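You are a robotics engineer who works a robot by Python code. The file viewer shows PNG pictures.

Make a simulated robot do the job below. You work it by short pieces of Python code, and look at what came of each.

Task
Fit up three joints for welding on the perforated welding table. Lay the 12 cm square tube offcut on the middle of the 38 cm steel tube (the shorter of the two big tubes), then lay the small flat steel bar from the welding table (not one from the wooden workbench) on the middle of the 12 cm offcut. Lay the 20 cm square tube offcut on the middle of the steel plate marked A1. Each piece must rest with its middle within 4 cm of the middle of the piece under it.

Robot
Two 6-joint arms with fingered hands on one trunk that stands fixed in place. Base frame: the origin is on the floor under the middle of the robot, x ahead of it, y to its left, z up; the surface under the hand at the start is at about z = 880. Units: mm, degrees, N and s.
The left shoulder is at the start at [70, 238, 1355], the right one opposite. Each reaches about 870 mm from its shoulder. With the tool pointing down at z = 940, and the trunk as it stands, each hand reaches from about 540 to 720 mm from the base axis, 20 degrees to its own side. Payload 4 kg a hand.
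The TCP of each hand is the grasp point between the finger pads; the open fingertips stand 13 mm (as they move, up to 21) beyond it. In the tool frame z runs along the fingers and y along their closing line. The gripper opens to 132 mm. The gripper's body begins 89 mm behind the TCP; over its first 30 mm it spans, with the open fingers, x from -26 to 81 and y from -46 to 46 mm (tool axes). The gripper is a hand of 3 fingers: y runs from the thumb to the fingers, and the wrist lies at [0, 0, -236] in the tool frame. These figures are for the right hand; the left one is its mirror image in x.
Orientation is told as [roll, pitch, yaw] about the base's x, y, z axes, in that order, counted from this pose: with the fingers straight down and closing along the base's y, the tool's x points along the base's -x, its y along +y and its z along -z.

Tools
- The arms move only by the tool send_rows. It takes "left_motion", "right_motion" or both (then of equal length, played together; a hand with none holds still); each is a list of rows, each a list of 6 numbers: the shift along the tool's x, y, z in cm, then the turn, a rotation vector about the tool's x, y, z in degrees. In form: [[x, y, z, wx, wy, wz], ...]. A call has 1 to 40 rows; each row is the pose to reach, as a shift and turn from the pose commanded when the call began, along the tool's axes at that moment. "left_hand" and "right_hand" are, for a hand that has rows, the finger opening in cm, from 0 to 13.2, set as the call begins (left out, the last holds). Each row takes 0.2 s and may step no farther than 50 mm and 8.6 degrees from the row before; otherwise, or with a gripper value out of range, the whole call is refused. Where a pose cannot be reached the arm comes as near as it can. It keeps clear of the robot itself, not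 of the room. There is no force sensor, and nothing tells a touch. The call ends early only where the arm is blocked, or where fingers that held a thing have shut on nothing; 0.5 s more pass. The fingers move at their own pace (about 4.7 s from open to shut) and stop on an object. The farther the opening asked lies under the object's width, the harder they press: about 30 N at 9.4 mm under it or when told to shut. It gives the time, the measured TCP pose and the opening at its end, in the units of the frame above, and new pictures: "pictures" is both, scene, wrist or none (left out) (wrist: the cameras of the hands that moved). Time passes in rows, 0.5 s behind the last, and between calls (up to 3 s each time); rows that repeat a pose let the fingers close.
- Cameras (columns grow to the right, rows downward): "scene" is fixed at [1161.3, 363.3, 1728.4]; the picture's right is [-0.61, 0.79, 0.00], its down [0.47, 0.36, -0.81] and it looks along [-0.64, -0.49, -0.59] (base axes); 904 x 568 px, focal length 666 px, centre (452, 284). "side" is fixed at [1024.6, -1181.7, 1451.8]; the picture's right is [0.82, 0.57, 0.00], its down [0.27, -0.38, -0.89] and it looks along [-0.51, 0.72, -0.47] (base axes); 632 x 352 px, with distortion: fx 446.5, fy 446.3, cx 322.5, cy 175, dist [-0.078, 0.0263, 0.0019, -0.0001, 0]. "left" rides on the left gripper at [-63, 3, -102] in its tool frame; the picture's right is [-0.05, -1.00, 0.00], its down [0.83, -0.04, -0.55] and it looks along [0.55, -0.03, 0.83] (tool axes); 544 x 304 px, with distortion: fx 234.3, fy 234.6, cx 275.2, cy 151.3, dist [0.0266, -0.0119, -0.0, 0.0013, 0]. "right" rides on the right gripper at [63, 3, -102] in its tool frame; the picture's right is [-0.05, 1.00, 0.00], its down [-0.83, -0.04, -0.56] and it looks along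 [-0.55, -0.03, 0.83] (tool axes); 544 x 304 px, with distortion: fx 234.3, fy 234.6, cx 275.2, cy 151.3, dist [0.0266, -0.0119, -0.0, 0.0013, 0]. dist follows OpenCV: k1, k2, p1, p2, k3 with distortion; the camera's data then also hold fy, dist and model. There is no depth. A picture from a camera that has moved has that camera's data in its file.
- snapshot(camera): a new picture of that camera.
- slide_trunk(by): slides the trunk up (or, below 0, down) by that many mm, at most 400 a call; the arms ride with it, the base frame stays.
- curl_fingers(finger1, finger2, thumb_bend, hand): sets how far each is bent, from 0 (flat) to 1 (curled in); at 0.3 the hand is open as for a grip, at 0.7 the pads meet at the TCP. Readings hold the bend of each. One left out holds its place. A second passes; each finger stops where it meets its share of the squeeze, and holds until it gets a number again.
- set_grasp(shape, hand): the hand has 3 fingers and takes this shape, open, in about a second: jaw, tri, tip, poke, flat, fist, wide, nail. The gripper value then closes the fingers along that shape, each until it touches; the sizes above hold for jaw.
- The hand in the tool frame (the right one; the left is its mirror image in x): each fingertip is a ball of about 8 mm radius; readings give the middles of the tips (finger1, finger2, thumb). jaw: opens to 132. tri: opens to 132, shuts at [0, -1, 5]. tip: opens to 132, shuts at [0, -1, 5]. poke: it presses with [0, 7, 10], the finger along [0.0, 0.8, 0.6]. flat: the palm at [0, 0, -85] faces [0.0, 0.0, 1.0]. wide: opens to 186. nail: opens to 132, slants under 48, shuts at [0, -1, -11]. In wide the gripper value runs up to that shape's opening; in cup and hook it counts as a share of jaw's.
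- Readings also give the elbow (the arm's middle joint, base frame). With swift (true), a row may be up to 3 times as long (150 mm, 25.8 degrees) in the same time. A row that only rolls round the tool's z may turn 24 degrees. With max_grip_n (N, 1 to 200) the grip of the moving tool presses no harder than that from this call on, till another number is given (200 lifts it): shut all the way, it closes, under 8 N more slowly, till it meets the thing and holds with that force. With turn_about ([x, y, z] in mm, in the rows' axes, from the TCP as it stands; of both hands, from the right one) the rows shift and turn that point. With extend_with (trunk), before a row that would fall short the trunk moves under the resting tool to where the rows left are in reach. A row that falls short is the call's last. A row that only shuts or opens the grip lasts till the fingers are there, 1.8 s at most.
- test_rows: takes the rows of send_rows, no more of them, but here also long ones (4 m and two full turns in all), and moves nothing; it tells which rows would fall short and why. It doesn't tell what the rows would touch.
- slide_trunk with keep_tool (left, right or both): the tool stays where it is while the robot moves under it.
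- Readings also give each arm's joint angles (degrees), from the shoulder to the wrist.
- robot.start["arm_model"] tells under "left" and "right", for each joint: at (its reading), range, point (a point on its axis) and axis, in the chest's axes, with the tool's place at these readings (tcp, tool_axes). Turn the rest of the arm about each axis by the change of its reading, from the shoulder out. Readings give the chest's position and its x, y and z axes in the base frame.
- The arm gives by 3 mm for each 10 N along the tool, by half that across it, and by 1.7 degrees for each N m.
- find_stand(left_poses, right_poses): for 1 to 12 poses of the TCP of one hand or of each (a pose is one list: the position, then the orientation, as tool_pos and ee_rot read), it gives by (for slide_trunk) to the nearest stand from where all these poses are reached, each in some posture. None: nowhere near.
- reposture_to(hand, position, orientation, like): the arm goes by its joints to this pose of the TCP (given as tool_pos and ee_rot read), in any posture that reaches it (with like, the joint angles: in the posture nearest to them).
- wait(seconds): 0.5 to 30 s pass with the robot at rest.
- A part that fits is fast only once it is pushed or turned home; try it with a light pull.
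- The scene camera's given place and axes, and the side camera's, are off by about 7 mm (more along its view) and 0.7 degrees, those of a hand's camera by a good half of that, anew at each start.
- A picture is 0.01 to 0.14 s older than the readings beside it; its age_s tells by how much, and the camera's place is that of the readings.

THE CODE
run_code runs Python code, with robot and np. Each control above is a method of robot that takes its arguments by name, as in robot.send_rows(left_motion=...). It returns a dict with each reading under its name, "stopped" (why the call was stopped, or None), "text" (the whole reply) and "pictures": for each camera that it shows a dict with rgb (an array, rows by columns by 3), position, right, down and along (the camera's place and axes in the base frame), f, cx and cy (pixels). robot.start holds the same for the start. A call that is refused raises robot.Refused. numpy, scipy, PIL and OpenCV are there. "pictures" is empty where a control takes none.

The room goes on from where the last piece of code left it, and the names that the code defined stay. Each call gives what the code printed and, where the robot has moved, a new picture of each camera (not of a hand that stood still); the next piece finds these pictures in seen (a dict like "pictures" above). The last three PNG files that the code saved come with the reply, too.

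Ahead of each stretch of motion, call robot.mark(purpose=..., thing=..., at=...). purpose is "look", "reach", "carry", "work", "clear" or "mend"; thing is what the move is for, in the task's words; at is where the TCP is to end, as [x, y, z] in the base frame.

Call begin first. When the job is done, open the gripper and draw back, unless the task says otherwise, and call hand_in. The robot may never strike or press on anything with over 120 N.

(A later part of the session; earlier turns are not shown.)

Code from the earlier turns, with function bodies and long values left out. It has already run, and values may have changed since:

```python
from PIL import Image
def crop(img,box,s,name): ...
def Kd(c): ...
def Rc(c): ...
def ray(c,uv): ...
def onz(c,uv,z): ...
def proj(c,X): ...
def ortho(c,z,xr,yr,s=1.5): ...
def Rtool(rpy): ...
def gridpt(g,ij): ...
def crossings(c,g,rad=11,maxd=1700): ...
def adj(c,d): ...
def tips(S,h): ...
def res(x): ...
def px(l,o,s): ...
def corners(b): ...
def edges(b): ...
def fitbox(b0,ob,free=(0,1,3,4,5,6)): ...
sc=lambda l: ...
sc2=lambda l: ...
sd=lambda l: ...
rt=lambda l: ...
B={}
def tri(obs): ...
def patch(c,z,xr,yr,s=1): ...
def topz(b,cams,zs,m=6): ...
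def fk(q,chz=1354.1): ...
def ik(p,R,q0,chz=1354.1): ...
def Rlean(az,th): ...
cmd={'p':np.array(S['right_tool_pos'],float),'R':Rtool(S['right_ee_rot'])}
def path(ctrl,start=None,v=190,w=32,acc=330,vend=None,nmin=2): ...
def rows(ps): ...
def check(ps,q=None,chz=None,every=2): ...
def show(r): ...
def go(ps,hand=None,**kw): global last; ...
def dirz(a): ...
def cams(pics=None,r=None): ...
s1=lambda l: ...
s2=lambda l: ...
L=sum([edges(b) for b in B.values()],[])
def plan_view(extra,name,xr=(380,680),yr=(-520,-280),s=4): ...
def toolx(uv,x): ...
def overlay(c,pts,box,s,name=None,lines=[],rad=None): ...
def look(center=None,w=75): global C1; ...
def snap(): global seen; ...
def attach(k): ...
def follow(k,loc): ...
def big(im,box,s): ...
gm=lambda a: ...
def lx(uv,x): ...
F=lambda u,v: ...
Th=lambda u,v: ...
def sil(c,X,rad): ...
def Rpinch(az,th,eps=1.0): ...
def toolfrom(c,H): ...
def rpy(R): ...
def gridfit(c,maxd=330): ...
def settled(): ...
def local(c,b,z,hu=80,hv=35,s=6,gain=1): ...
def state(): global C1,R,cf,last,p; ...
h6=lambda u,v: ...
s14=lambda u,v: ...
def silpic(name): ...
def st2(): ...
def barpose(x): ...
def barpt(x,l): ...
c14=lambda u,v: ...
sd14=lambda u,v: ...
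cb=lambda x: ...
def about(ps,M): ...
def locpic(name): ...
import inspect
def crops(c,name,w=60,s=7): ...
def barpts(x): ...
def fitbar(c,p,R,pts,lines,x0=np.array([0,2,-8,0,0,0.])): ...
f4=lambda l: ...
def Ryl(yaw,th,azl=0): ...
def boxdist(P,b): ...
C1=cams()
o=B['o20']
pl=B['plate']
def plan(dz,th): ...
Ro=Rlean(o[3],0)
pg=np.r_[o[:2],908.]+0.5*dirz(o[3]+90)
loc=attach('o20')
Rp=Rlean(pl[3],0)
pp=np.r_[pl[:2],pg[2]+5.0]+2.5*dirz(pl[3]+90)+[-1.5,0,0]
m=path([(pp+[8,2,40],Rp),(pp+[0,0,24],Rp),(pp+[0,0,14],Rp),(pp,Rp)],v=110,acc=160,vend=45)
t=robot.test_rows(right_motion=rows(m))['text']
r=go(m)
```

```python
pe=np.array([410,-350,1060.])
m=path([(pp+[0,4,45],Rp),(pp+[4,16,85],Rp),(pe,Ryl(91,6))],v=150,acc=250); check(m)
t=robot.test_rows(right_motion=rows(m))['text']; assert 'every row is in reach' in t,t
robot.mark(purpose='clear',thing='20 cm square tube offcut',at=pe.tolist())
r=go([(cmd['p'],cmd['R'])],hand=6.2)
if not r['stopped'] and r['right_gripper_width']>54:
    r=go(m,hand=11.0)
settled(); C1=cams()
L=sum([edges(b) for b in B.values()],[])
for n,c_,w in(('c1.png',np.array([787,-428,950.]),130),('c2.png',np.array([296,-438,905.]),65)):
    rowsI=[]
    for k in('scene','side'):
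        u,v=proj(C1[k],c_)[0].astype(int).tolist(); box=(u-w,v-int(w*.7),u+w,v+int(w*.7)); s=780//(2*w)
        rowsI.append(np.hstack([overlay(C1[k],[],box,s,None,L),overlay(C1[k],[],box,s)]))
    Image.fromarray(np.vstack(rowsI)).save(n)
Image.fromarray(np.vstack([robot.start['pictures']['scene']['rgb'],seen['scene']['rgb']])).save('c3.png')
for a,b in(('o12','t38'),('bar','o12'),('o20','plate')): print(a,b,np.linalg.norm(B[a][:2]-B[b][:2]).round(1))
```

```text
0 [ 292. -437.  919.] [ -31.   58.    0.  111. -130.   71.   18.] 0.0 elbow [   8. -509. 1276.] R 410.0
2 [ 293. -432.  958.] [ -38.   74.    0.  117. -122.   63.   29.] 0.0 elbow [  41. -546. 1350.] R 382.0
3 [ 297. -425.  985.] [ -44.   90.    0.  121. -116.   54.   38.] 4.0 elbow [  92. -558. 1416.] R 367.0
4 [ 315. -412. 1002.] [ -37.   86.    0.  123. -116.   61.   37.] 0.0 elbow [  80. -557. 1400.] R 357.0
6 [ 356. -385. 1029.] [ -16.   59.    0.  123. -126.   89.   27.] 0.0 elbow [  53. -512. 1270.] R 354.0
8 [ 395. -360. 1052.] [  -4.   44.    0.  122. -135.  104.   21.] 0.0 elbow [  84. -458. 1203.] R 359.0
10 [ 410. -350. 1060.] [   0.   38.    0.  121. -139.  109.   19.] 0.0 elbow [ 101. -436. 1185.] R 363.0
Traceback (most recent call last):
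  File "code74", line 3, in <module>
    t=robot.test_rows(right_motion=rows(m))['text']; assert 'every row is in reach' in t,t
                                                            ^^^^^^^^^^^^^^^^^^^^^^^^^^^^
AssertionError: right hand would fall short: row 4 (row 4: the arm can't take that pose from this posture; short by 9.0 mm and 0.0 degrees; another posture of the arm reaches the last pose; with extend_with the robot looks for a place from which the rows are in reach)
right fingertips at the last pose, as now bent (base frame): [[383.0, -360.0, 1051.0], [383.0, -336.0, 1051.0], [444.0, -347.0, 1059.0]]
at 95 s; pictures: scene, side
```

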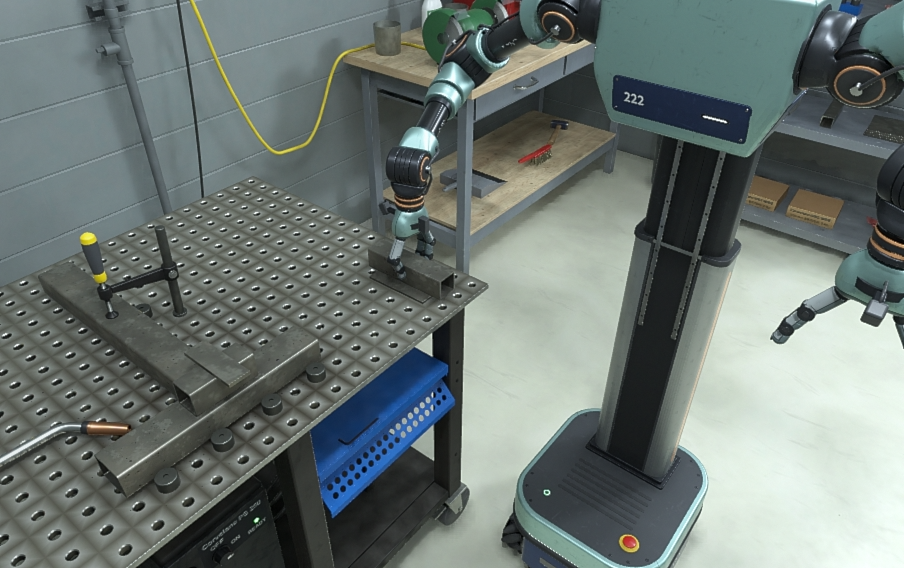

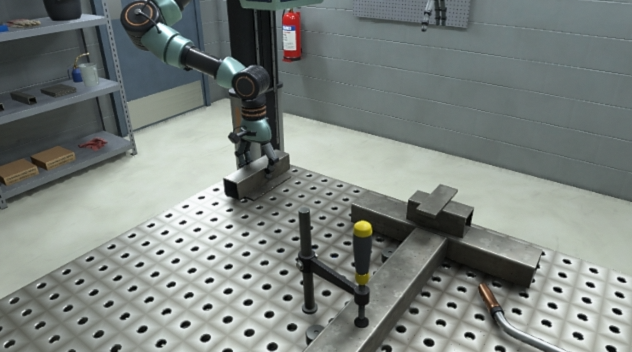

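```python
pe=np.array([410,-340,1060.])
m=path([(pp+[0,25,40],Rp),(pp+[4,55,75],Rp),(pe,Ryl(91,6))],v=150,acc=250); check(m,every=1)
t=robot.test_rows(right_motion=rows(m))['text']; assert 'every row is in reach' in t,t
robot.mark(purpose='clear',thing='20 cm square tube offcut',at=pe.tolist())
r=go([(cmd['p'],cmd['R'])],hand=6.2)
if not r['stopped'] and r['right_gripper_width']>54:
    r=go(m,hand=11.0)
settled(); C1=cams()
L=sum([edges(b) for b in B.values()],[])
for n,c_,w in(('c1.png',np.array([787,-428,950.]),130),('c2.png',np.array([296,-438,905.]),65)):
    rowsI=[]
    for k in('scene','side'):
        u,v=proj(C1[k],c_)[0].astype(int).tolist(); box=(u-w,v-int(w*.7),u+w,v+int(w*.7)); s=780//(2*w)
        rowsI.append(np.hstack([overlay(C1[k],[],box,s,None,L),overlay(C1[k],[],box,s)]))
    Image.fromarray(np.vstack(rowsI)).save(n)
Image.fromarray(np.vstack([robot.start['pictures']['scene']['rgb'],seen['scene']['rgb']])).save('c3.png')
for a,b in(('o12','t38'),('bar','o12'),('o20','plate')): print(a,b,np.linalg.norm(B[a][:2]-B[b][:2]).round(1))
```

```text
0 [ 292. -435.  918.] [ -31.   57.    0.  111. -131.   72.   18.] 0.0 elbow [   6. -506. 1272.] R 409.0
1 [ 292. -426.  931.] [ -32.   59.    0.  114. -130.   72.   21.] 0.0 elbow [  10. -513. 1282.] R 397.0
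2 [ 292. -413.  951.] [ -33.   63.    0.  118. -128.   73.   25.] 0.0 elbow [  17. -523. 1298.] R 377.0
3 [ 295. -396.  973.] [ -32.   66.    0.  123. -127.   75.   30.] 0.0 elbow [  25. -529. 1308.] R 356.0
4 [ 311. -383.  991.] [ -27.   61.    0.  125. -128.   82.   29.] 0.0 elbow [  28. -519. 1287.] R 348.0
5 [ 332. -372. 1008.] [ -20.   56.    0.  125. -130.   89.   27.] 0.0 elbow [  35. -502. 1257.] R 346.0
6 [ 353. -362. 1023.] [ -14.   50.    0.  125. -133.   97.   25.] 0.0 elbow [  49. -481. 1228.] R 347.0
7 [ 376. -353. 1038.] [  -8.   44.    0.  124. -136.  103.   22.] 0.0 elbow [  68. -458. 1203.] R 351.0
8 [ 394. -346. 1050.] [  -3.   39.    0.  123. -139.  107.   20.] 0.0 elbow [  86. -439. 1186.] R 355.0
9 [ 406. -342. 1057.] [  -0.   36.    0.  122. -141.  110.   19.] 0.0 elbow [  99. -427. 1178.] R 359.0
10 [ 410. -340. 1060.] [   1.   35.    0.  122. -142.  111.   18.] 0.0 elbow [ 104. -422. 1175.] R 360.0
stopped None clock 95.7 chest z 1436.0
tool_pos [291.9, -435.5, 912.5]
ee_rot [-0.1, 0.1, 91.1]
gripper_width 62.0
bend [0.51, 0.51, 0.51]
fingertips [[12.3, 38.6, 4.1], [-12.1, 38.6, 5.1], [-0.1, -40.9, 4.5]]
joint angles [-30.9, 56.2, 0.0, 110.5, -131.6, 71.6, 16.8]
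elbow [3.0, -502.5, 1264.4]
err [ 0.07  2.42 -0.5 ] [-0.1  -0.1   0.13]
stopped None clock 98.9 chest z 1435.2
tool_pos [409.5, -336.8, 1057.8]
ee_rot [-6.0, 0.4, 91.1]
gripper_width 109.5
bend [0.37, 0.37, 0.37]
fingertips [[11.0, 62.5, 5.4], [-12.3, 62.7, 5.9], [-0.4, -64.8, 4.4]]
joint angles [0.4, 34.0, 0.0, 122.8, -143.6, 111.3, 17.7]
elbow [101.0, -416.3, 1170.7]
err [-0.5  3.2 -2.2] [-0.3  -0.01  0.11]
settled [ 412.06 -337.27 1056.87] [-6.21  0.35 91.12] err [ 2.06  2.73 -3.13]
o12 t38 7.1
bar o12 8.0
o20 plate 1.1
at 99 s; pictures: scene, right, side, c1.png, c2.png, c3.png
```

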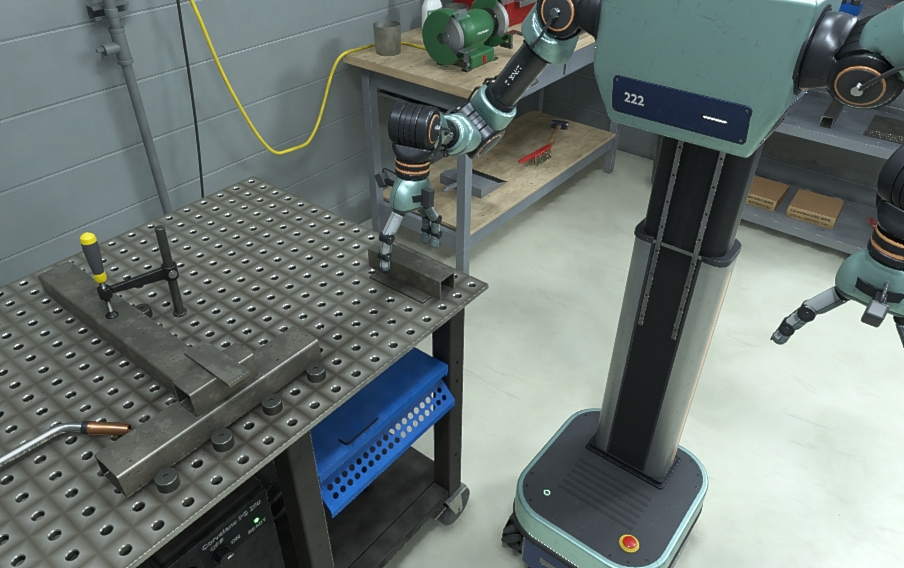

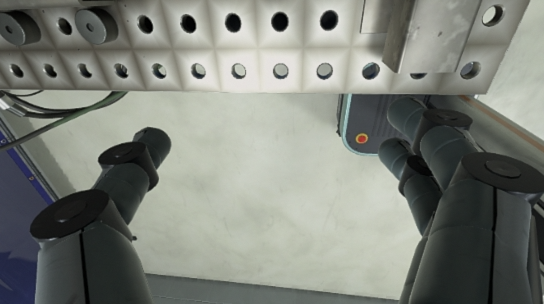

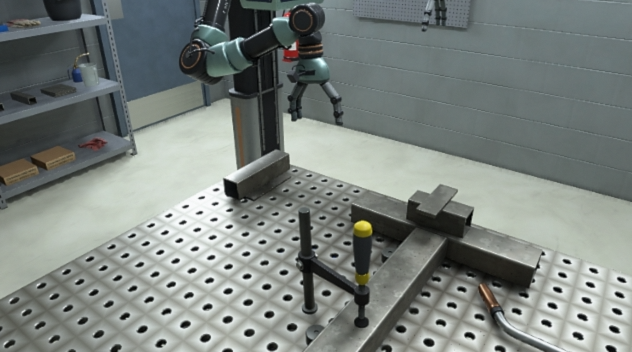

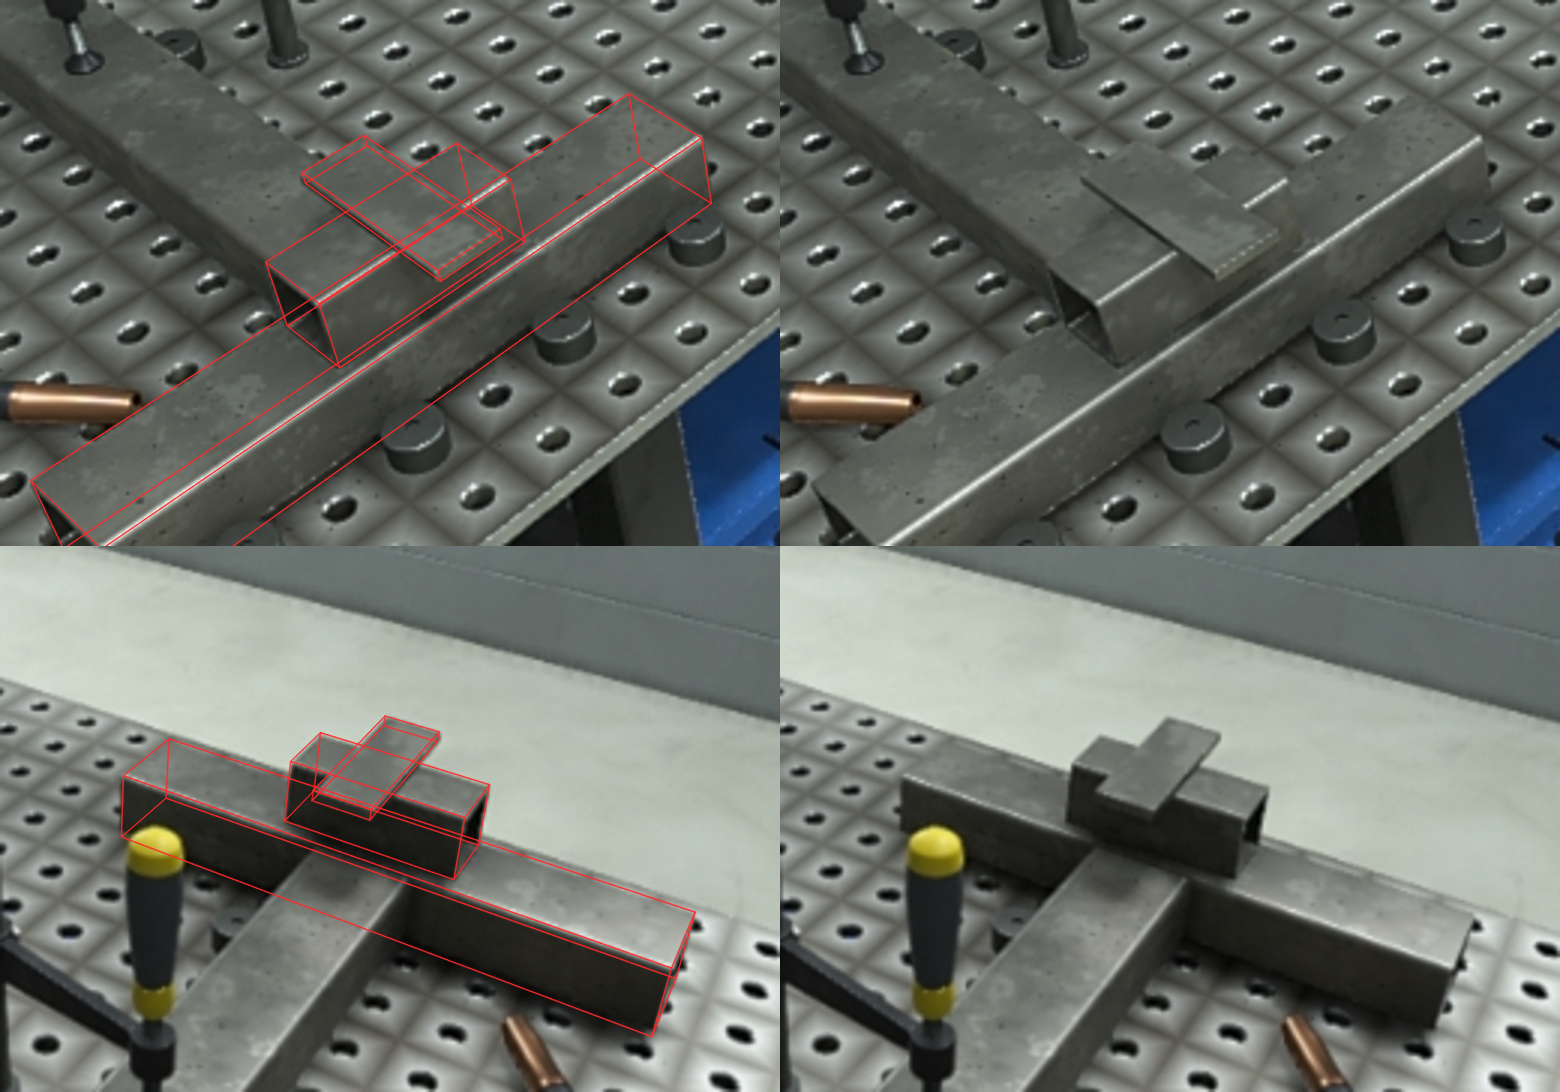

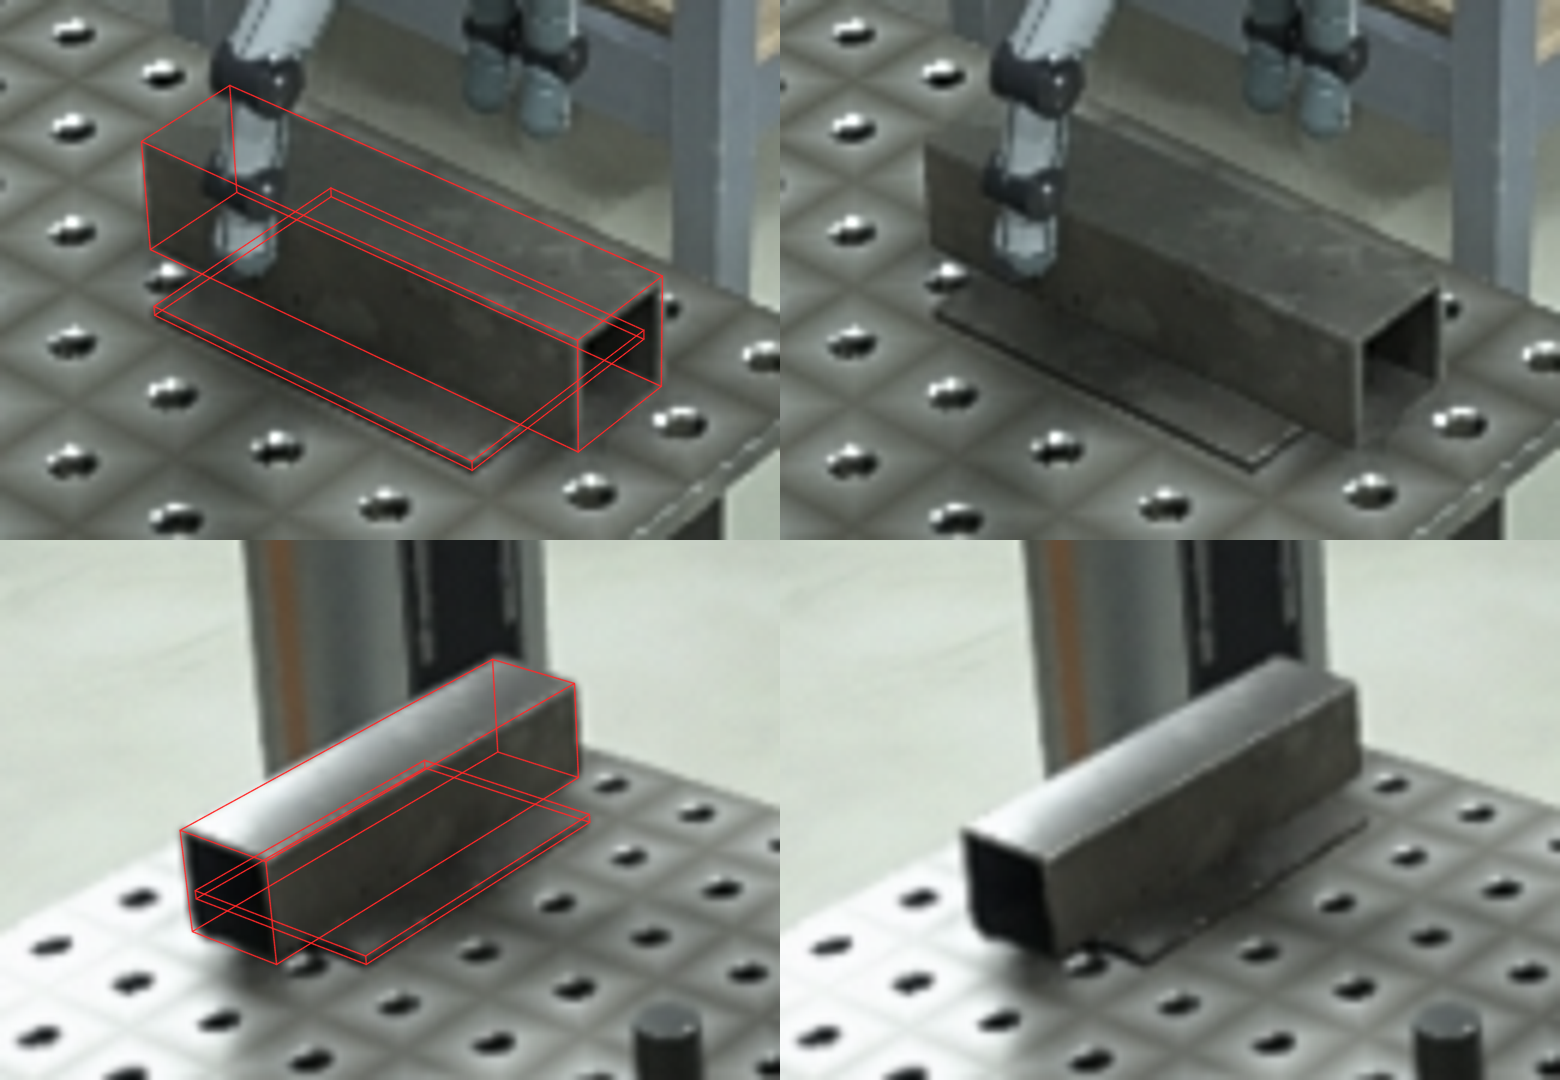

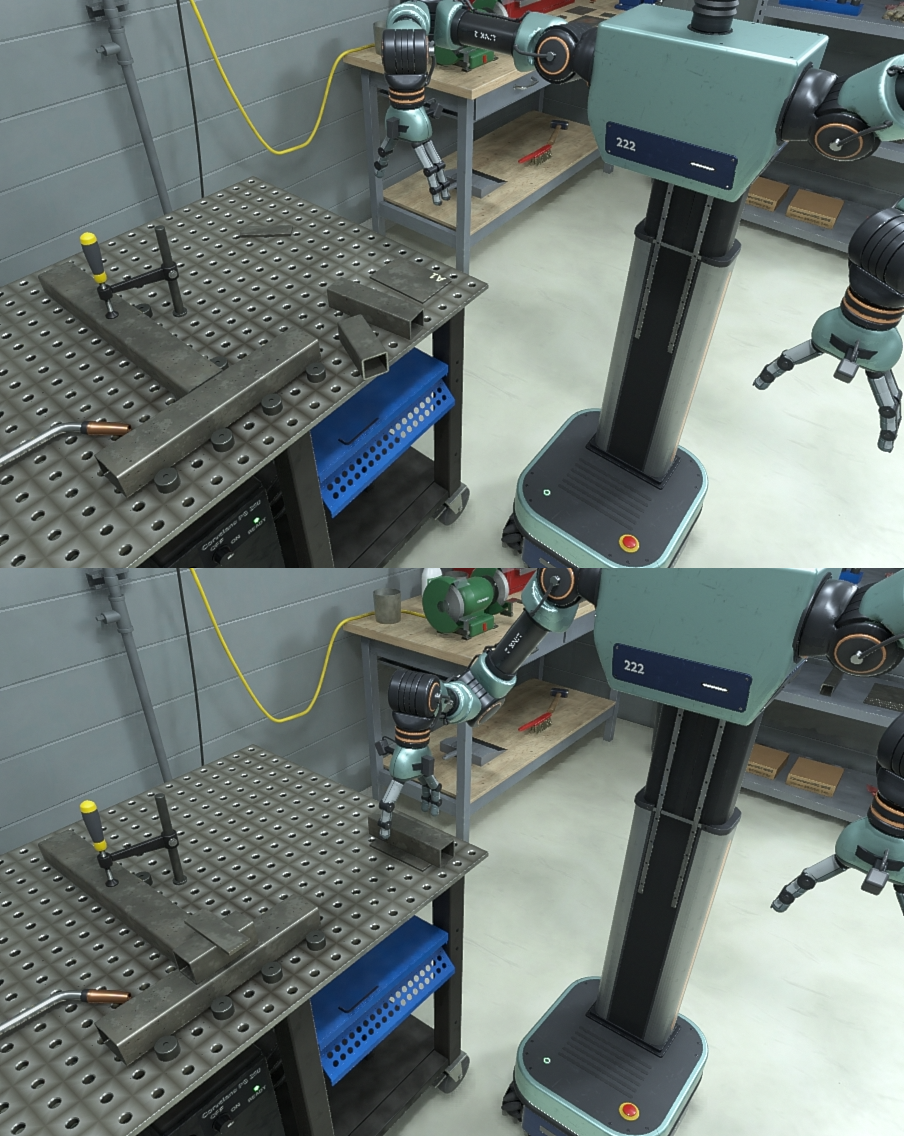

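Request:
hand_in()

```text
Handed in.
```

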